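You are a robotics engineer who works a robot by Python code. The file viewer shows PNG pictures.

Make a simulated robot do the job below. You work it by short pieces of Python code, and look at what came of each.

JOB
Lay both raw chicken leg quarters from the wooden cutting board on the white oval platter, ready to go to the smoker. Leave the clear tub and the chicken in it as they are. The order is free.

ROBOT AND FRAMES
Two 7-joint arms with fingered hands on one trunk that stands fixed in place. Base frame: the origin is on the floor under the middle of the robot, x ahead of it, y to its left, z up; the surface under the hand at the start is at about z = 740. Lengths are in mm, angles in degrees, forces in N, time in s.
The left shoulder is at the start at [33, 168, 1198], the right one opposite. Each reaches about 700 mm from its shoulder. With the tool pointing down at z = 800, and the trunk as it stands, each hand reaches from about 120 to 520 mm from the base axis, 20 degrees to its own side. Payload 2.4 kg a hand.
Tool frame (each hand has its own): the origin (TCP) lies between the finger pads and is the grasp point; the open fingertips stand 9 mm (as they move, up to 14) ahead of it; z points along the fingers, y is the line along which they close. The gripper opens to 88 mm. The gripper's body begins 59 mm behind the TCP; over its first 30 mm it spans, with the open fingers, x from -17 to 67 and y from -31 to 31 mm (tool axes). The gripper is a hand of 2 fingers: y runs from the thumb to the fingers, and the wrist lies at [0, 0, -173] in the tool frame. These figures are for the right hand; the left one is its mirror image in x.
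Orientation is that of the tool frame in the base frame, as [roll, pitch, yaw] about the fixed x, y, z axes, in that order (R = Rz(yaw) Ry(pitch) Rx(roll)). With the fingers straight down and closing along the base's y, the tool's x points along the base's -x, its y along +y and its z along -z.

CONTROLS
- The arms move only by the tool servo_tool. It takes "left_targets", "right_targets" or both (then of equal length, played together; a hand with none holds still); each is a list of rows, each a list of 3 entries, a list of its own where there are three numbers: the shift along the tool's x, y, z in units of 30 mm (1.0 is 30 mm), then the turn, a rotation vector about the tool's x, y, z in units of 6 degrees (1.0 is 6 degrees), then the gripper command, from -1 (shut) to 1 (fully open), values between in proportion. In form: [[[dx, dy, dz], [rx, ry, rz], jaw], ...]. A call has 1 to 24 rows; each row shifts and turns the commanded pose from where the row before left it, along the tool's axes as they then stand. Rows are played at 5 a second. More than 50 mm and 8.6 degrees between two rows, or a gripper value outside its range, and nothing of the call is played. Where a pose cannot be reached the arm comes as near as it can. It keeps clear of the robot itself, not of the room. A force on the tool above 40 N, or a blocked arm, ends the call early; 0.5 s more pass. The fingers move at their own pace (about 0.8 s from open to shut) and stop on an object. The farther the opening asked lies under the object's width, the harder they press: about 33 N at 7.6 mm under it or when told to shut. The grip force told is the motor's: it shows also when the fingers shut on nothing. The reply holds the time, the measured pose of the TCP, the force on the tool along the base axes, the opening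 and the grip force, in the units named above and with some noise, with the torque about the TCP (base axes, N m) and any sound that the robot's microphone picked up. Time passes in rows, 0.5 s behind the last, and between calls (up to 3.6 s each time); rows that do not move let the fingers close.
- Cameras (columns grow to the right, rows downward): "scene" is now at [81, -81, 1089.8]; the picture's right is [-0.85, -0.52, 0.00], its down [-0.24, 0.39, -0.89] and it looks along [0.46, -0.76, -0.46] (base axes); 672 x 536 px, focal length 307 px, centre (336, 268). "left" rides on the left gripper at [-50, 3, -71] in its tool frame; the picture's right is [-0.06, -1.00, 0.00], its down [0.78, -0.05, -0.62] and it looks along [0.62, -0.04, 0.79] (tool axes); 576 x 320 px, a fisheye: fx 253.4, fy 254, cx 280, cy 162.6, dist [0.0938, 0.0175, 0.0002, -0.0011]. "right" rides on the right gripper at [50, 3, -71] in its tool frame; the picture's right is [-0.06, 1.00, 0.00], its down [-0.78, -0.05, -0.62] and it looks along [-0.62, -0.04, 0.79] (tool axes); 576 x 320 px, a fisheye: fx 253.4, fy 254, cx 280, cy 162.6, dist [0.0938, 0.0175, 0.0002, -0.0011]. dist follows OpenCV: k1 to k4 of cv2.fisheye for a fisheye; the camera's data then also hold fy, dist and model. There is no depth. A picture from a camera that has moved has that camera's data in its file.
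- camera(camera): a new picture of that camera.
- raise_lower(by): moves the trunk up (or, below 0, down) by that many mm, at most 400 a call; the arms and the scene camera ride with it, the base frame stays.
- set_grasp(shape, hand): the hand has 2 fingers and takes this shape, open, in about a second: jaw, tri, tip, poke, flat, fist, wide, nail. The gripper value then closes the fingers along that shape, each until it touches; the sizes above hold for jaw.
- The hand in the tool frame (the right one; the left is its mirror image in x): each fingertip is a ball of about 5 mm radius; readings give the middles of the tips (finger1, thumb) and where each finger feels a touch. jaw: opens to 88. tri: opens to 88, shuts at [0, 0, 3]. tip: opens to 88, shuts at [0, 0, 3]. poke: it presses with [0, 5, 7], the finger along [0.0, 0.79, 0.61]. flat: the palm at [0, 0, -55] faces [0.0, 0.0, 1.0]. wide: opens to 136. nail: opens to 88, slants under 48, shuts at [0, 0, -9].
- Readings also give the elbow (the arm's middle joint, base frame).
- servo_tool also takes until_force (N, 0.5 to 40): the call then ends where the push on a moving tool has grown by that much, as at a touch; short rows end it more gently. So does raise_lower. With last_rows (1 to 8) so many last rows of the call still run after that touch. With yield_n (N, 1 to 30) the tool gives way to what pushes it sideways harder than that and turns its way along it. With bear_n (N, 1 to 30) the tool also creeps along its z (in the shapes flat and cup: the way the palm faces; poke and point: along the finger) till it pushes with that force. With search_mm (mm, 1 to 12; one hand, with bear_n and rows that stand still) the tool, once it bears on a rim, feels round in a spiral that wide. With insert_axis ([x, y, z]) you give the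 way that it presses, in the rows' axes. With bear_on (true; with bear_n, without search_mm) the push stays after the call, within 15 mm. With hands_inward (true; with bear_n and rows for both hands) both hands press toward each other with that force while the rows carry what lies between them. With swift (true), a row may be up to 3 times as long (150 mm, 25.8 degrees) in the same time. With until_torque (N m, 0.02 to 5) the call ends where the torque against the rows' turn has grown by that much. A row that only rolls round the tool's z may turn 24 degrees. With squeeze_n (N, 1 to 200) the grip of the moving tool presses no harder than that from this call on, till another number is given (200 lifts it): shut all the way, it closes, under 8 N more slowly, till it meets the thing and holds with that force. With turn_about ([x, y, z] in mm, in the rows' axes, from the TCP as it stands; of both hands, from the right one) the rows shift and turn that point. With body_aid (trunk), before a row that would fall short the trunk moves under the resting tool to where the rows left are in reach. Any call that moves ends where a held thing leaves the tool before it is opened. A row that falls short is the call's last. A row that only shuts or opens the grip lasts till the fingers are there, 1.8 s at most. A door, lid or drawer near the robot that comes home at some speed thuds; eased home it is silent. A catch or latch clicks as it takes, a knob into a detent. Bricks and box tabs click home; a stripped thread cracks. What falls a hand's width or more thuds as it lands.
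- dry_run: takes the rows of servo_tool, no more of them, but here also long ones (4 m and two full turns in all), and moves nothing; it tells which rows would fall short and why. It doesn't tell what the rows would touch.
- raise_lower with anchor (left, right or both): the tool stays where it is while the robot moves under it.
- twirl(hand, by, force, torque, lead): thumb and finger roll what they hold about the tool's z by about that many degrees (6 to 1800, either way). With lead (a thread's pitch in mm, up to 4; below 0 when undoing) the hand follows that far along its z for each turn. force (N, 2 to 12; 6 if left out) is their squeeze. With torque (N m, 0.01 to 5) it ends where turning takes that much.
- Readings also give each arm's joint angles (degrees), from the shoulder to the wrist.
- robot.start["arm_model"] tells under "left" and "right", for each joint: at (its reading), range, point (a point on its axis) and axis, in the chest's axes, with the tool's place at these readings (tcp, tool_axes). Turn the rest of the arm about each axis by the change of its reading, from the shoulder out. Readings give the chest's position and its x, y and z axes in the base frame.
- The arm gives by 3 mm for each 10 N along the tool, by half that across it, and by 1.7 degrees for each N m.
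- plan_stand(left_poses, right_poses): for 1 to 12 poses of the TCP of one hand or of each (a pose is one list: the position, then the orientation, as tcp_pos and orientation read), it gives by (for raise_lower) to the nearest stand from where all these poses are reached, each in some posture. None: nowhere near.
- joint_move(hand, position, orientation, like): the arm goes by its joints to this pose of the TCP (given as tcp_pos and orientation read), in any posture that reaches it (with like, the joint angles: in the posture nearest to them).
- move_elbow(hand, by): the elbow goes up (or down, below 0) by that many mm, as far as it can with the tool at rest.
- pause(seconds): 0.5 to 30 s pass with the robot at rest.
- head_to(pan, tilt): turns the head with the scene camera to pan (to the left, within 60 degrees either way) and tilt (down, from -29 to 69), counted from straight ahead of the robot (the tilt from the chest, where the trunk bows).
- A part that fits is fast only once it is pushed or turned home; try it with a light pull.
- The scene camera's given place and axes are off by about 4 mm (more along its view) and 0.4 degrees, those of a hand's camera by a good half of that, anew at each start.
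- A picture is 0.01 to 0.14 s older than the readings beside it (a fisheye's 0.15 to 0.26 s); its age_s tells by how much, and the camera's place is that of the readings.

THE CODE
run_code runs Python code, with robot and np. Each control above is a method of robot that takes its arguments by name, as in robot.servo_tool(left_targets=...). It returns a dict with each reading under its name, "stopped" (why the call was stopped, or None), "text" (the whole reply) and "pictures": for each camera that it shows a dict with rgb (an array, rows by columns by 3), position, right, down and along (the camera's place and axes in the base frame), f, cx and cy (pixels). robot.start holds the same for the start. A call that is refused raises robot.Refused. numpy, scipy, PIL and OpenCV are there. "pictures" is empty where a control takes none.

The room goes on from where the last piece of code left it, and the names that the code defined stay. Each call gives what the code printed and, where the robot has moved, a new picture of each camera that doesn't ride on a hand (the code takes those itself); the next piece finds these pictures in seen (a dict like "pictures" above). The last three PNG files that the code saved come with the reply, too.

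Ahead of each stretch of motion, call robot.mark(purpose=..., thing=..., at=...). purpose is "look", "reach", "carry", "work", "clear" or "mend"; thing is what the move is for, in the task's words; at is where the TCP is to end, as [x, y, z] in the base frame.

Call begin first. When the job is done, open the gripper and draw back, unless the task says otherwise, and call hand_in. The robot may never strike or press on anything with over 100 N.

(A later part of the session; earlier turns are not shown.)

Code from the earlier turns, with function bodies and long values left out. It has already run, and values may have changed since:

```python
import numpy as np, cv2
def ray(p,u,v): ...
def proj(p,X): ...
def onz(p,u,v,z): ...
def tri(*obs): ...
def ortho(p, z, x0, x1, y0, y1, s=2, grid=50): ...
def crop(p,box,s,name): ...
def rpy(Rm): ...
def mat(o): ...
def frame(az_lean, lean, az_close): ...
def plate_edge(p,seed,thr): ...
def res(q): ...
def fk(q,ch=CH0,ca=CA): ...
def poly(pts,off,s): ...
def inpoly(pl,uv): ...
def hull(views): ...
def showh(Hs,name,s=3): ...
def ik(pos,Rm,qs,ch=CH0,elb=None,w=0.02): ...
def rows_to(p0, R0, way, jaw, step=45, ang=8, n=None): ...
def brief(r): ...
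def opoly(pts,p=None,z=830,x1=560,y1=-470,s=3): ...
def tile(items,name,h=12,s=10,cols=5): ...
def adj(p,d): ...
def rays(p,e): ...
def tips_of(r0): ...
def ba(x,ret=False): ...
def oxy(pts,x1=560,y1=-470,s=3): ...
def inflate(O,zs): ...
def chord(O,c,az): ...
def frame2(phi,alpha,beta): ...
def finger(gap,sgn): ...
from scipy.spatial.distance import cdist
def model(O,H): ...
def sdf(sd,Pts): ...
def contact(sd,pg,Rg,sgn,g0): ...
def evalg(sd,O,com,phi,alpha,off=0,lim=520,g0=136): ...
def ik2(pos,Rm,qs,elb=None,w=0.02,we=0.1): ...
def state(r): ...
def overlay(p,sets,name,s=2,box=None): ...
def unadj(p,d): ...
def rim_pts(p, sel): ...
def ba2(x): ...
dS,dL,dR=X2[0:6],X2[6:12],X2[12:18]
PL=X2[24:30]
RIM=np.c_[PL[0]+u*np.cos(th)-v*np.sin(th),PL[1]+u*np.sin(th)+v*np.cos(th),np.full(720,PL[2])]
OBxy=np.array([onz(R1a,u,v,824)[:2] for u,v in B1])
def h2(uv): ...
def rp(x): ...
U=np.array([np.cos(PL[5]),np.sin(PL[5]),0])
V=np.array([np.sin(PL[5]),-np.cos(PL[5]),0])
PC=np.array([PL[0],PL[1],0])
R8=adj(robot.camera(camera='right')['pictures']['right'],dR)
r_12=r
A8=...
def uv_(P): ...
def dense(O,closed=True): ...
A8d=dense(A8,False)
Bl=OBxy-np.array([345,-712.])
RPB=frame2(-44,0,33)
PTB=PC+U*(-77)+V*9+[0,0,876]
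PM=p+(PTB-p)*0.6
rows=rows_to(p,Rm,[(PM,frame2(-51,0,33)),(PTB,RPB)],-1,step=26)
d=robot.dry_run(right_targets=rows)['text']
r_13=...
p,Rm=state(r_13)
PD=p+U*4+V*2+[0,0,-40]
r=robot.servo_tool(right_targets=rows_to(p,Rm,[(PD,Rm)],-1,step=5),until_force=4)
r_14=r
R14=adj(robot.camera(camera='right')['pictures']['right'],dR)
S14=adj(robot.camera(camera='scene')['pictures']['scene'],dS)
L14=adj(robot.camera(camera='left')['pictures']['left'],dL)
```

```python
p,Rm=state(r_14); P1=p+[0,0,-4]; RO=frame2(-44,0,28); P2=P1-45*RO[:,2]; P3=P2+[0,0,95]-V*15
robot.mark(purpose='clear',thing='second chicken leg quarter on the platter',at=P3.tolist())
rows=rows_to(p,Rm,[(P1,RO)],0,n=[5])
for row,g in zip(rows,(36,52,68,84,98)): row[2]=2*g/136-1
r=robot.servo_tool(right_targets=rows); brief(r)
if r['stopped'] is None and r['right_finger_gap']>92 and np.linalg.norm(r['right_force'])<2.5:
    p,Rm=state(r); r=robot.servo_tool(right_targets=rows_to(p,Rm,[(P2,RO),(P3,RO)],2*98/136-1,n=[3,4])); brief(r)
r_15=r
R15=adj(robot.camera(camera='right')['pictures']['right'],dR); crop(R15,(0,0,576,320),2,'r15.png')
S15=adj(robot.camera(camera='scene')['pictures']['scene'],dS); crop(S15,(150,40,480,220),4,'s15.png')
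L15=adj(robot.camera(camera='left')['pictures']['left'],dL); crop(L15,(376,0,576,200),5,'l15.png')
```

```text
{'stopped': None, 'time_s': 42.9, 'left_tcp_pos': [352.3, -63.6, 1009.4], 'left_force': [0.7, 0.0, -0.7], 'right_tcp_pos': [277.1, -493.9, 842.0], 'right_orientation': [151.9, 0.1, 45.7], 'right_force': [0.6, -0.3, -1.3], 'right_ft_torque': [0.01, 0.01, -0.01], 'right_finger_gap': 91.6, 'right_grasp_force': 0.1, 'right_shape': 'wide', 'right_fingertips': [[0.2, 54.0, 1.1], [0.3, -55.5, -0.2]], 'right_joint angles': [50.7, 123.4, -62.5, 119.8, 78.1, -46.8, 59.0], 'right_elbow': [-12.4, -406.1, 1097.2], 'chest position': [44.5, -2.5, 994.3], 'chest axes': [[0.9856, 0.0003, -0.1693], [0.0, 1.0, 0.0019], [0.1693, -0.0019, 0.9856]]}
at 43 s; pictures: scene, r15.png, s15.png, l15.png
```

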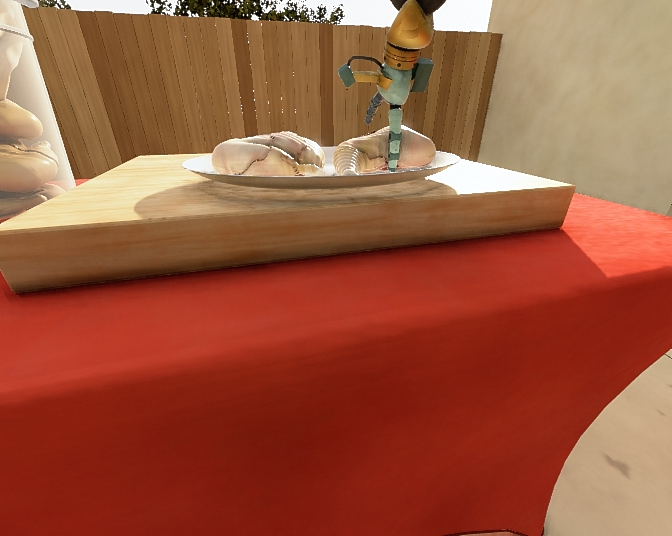

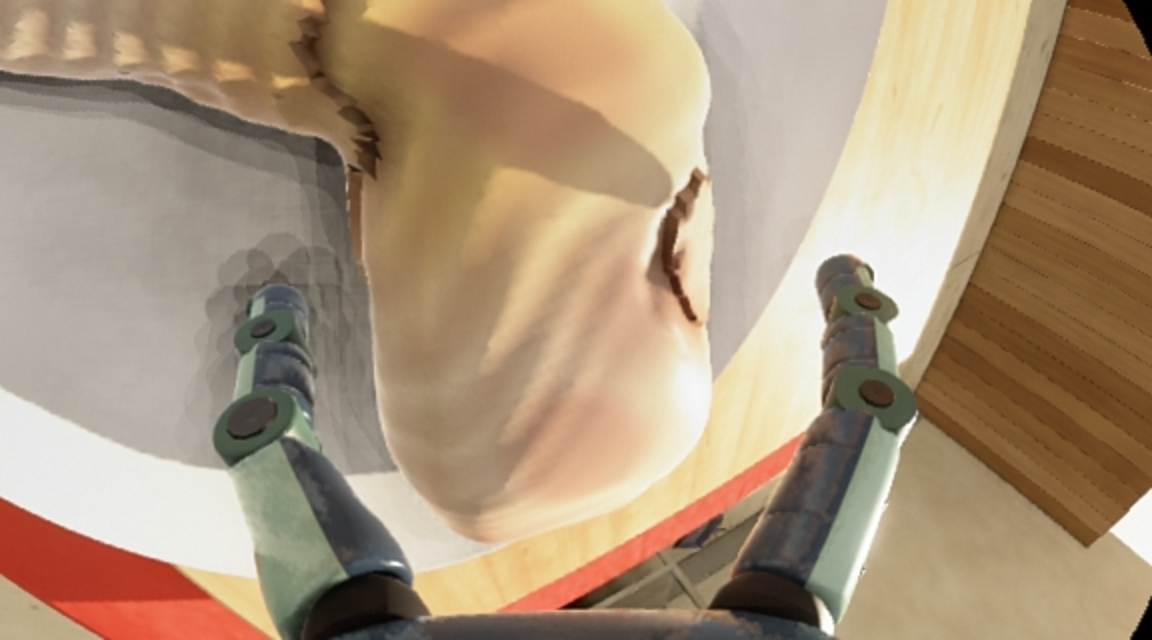

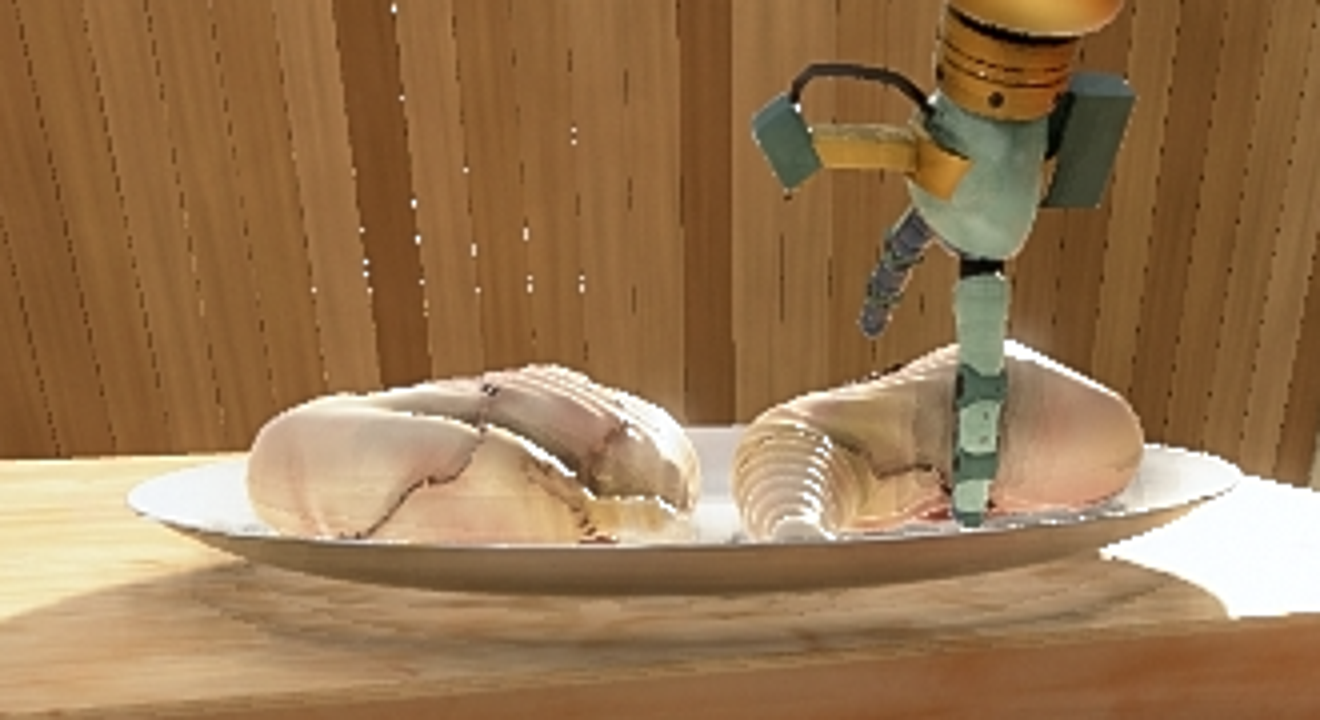

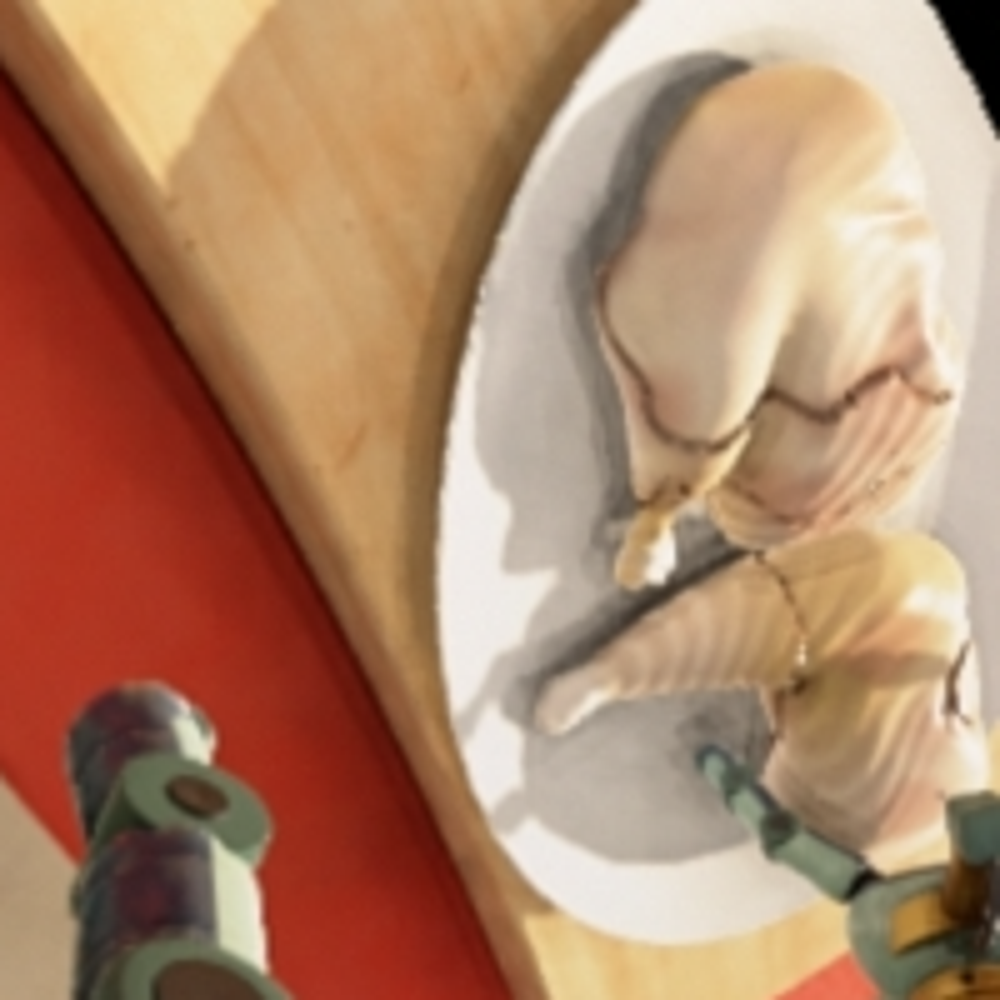

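```python
p,Rm=state(r_15); P2=p+[0,0,45]-V*10; P3=p+[0,0,150]+U*20; RE=frame2(-44,0,18)
rows=rows_to(p,Rm,[(P2,RO),(P3,RE)],2*98/136-1,n=[2,4]); d=robot.dry_run(right_targets=rows)['text']; print(d)
if d.startswith('every row'):
    robot.mark(purpose='clear',thing='second chicken leg quarter on the platter',at=P3.tolist())
    r=robot.servo_tool(right_targets=rows); brief(r); r_16=r
R16=adj(robot.camera(camera='right')['pictures']['right'],dR)
overlay(R16,[(RIM[::6],(0,160,0))],'r16.png')
S16=adj(robot.camera(camera='scene')['pictures']['scene'],dS); crop(S16,(150,40,480,220),4,'s16.png')
L16=adj(robot.camera(camera='left')['pictures']['left'],dL); crop(L16,(376,0,576,200),5,'l16.png')
```

```text
every row is in reach
right fingertips at the last pose, as now bent (base frame): [[327.0, -517.0, 1008.0], [252.0, -445.0, 975.0]]
{'stopped': None, 'time_s': 44.6, 'left_tcp_pos': [352.3, -63.6, 1009.5], 'left_force': [1.0, 0.2, 0.2], 'right_tcp_pos': [292.8, -480.2, 993.0], 'right_orientation': [161.9, -0.2, 46.4], 'right_force': [-0.1, 0.2, -0.3], 'right_ft_torque': [-0.04, 0.0, -0.02], 'right_finger_gap': 95.0, 'right_grasp_force': 0.0, 'right_shape': 'wide', 'right_fingertips': [[0.2, 54.0, 1.1], [-0.1, -55.1, 1.9]], 'right_joint angles': [42.2, 124.9, -26.5, 101.5, 109.3, -79.8, 39.4], 'right_elbow': [2.4, -396.2, 1124.6], 'chest position': [44.6, -2.4, 994.2], 'chest axes': [[0.9855, 0.0003, -0.1694], [0.0, 1.0, 0.0018], [0.1694, -0.0018, 0.9855]]}
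at 45 s; pictures: scene, r16.png, s16.png, l16.png
```

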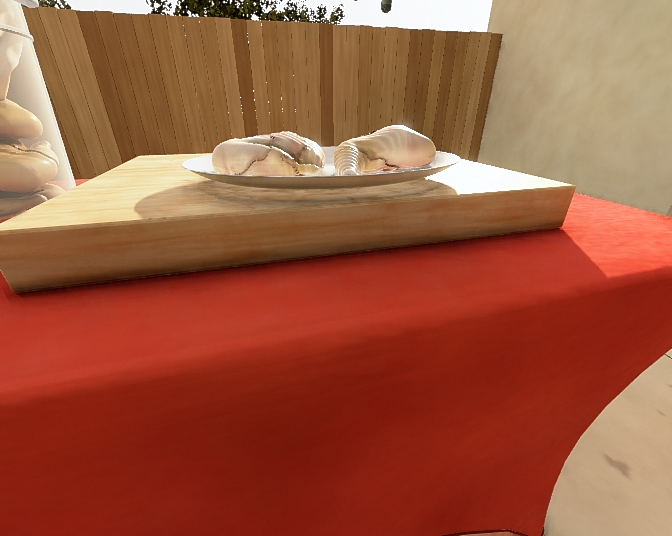

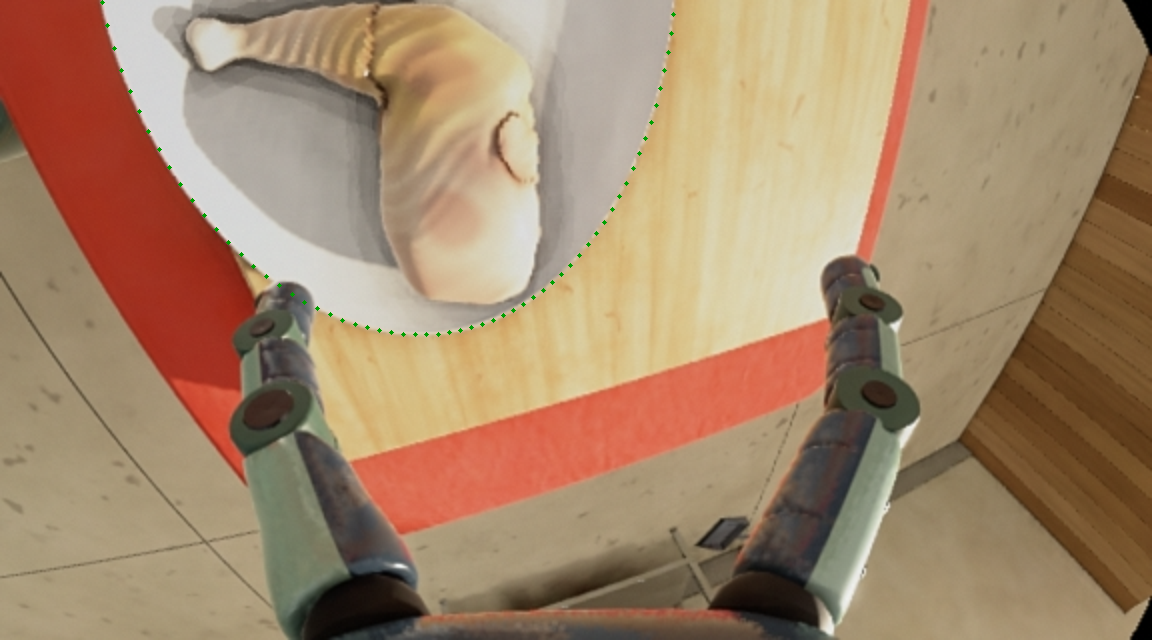

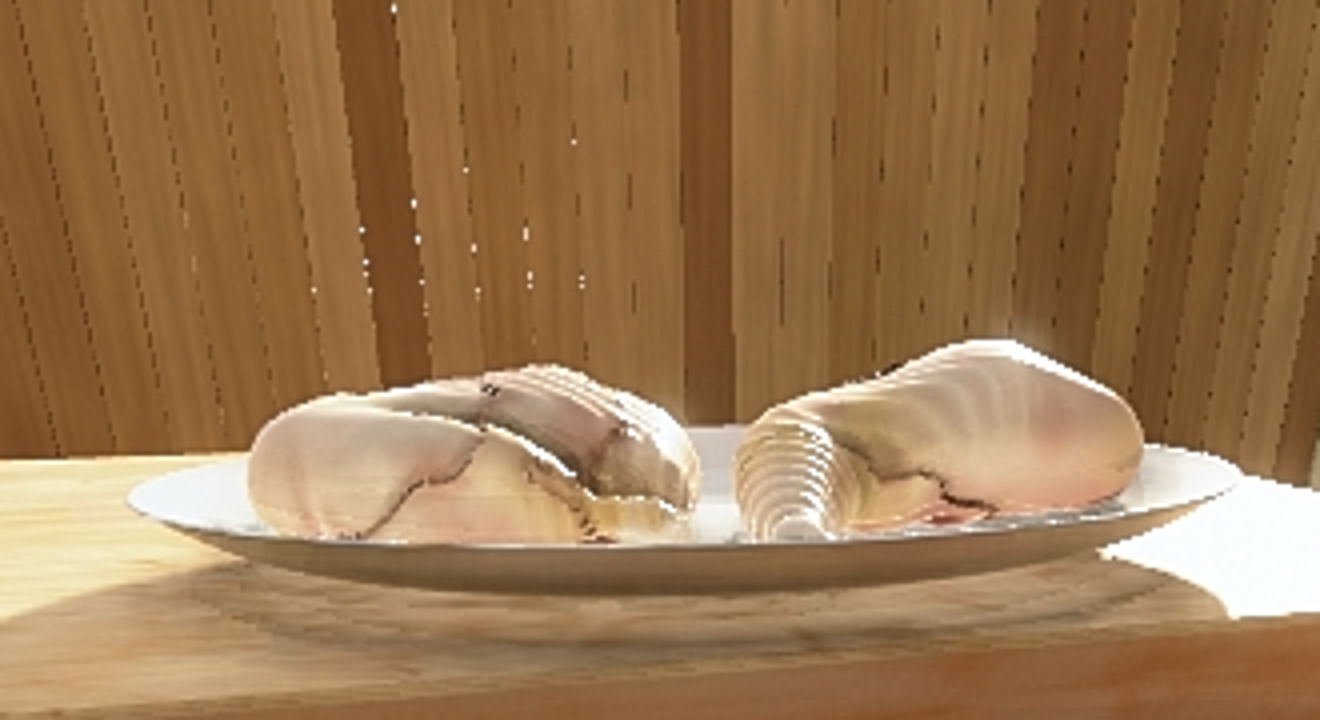

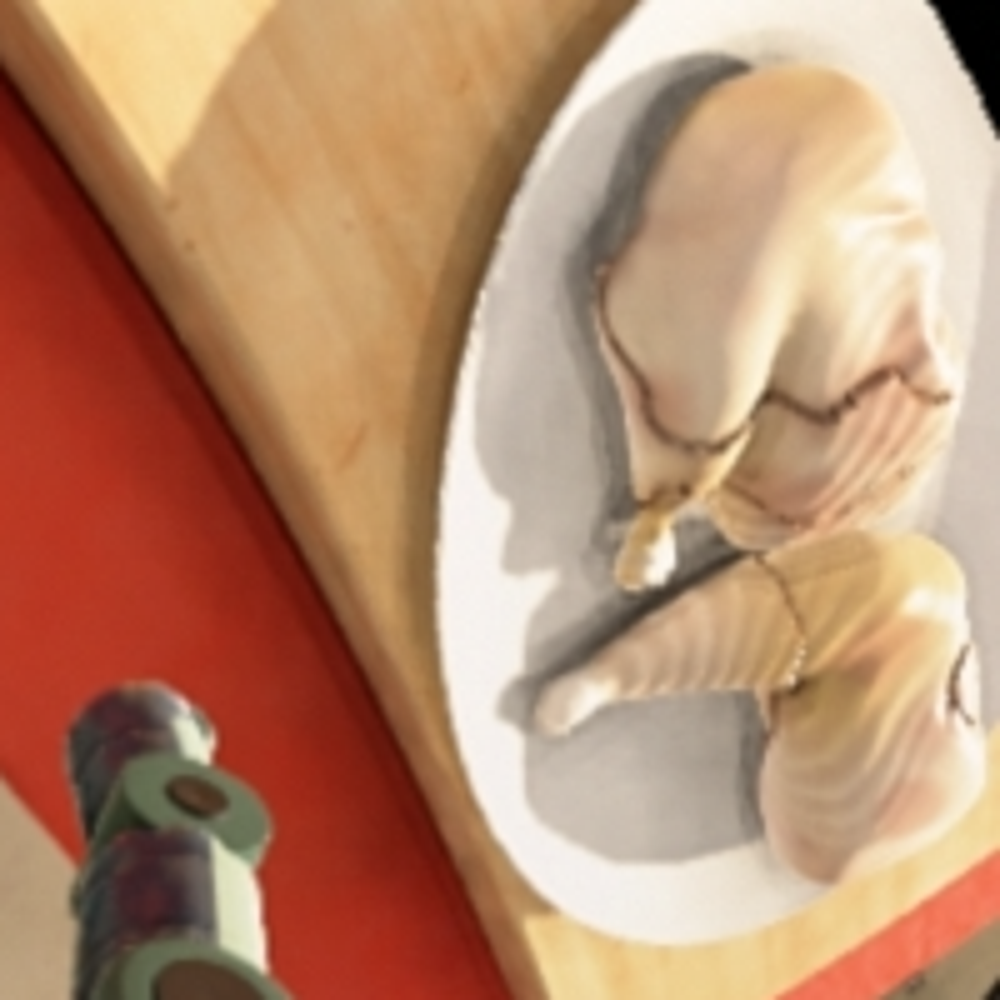

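Request:
hand_in()

```text
Handed in.
```

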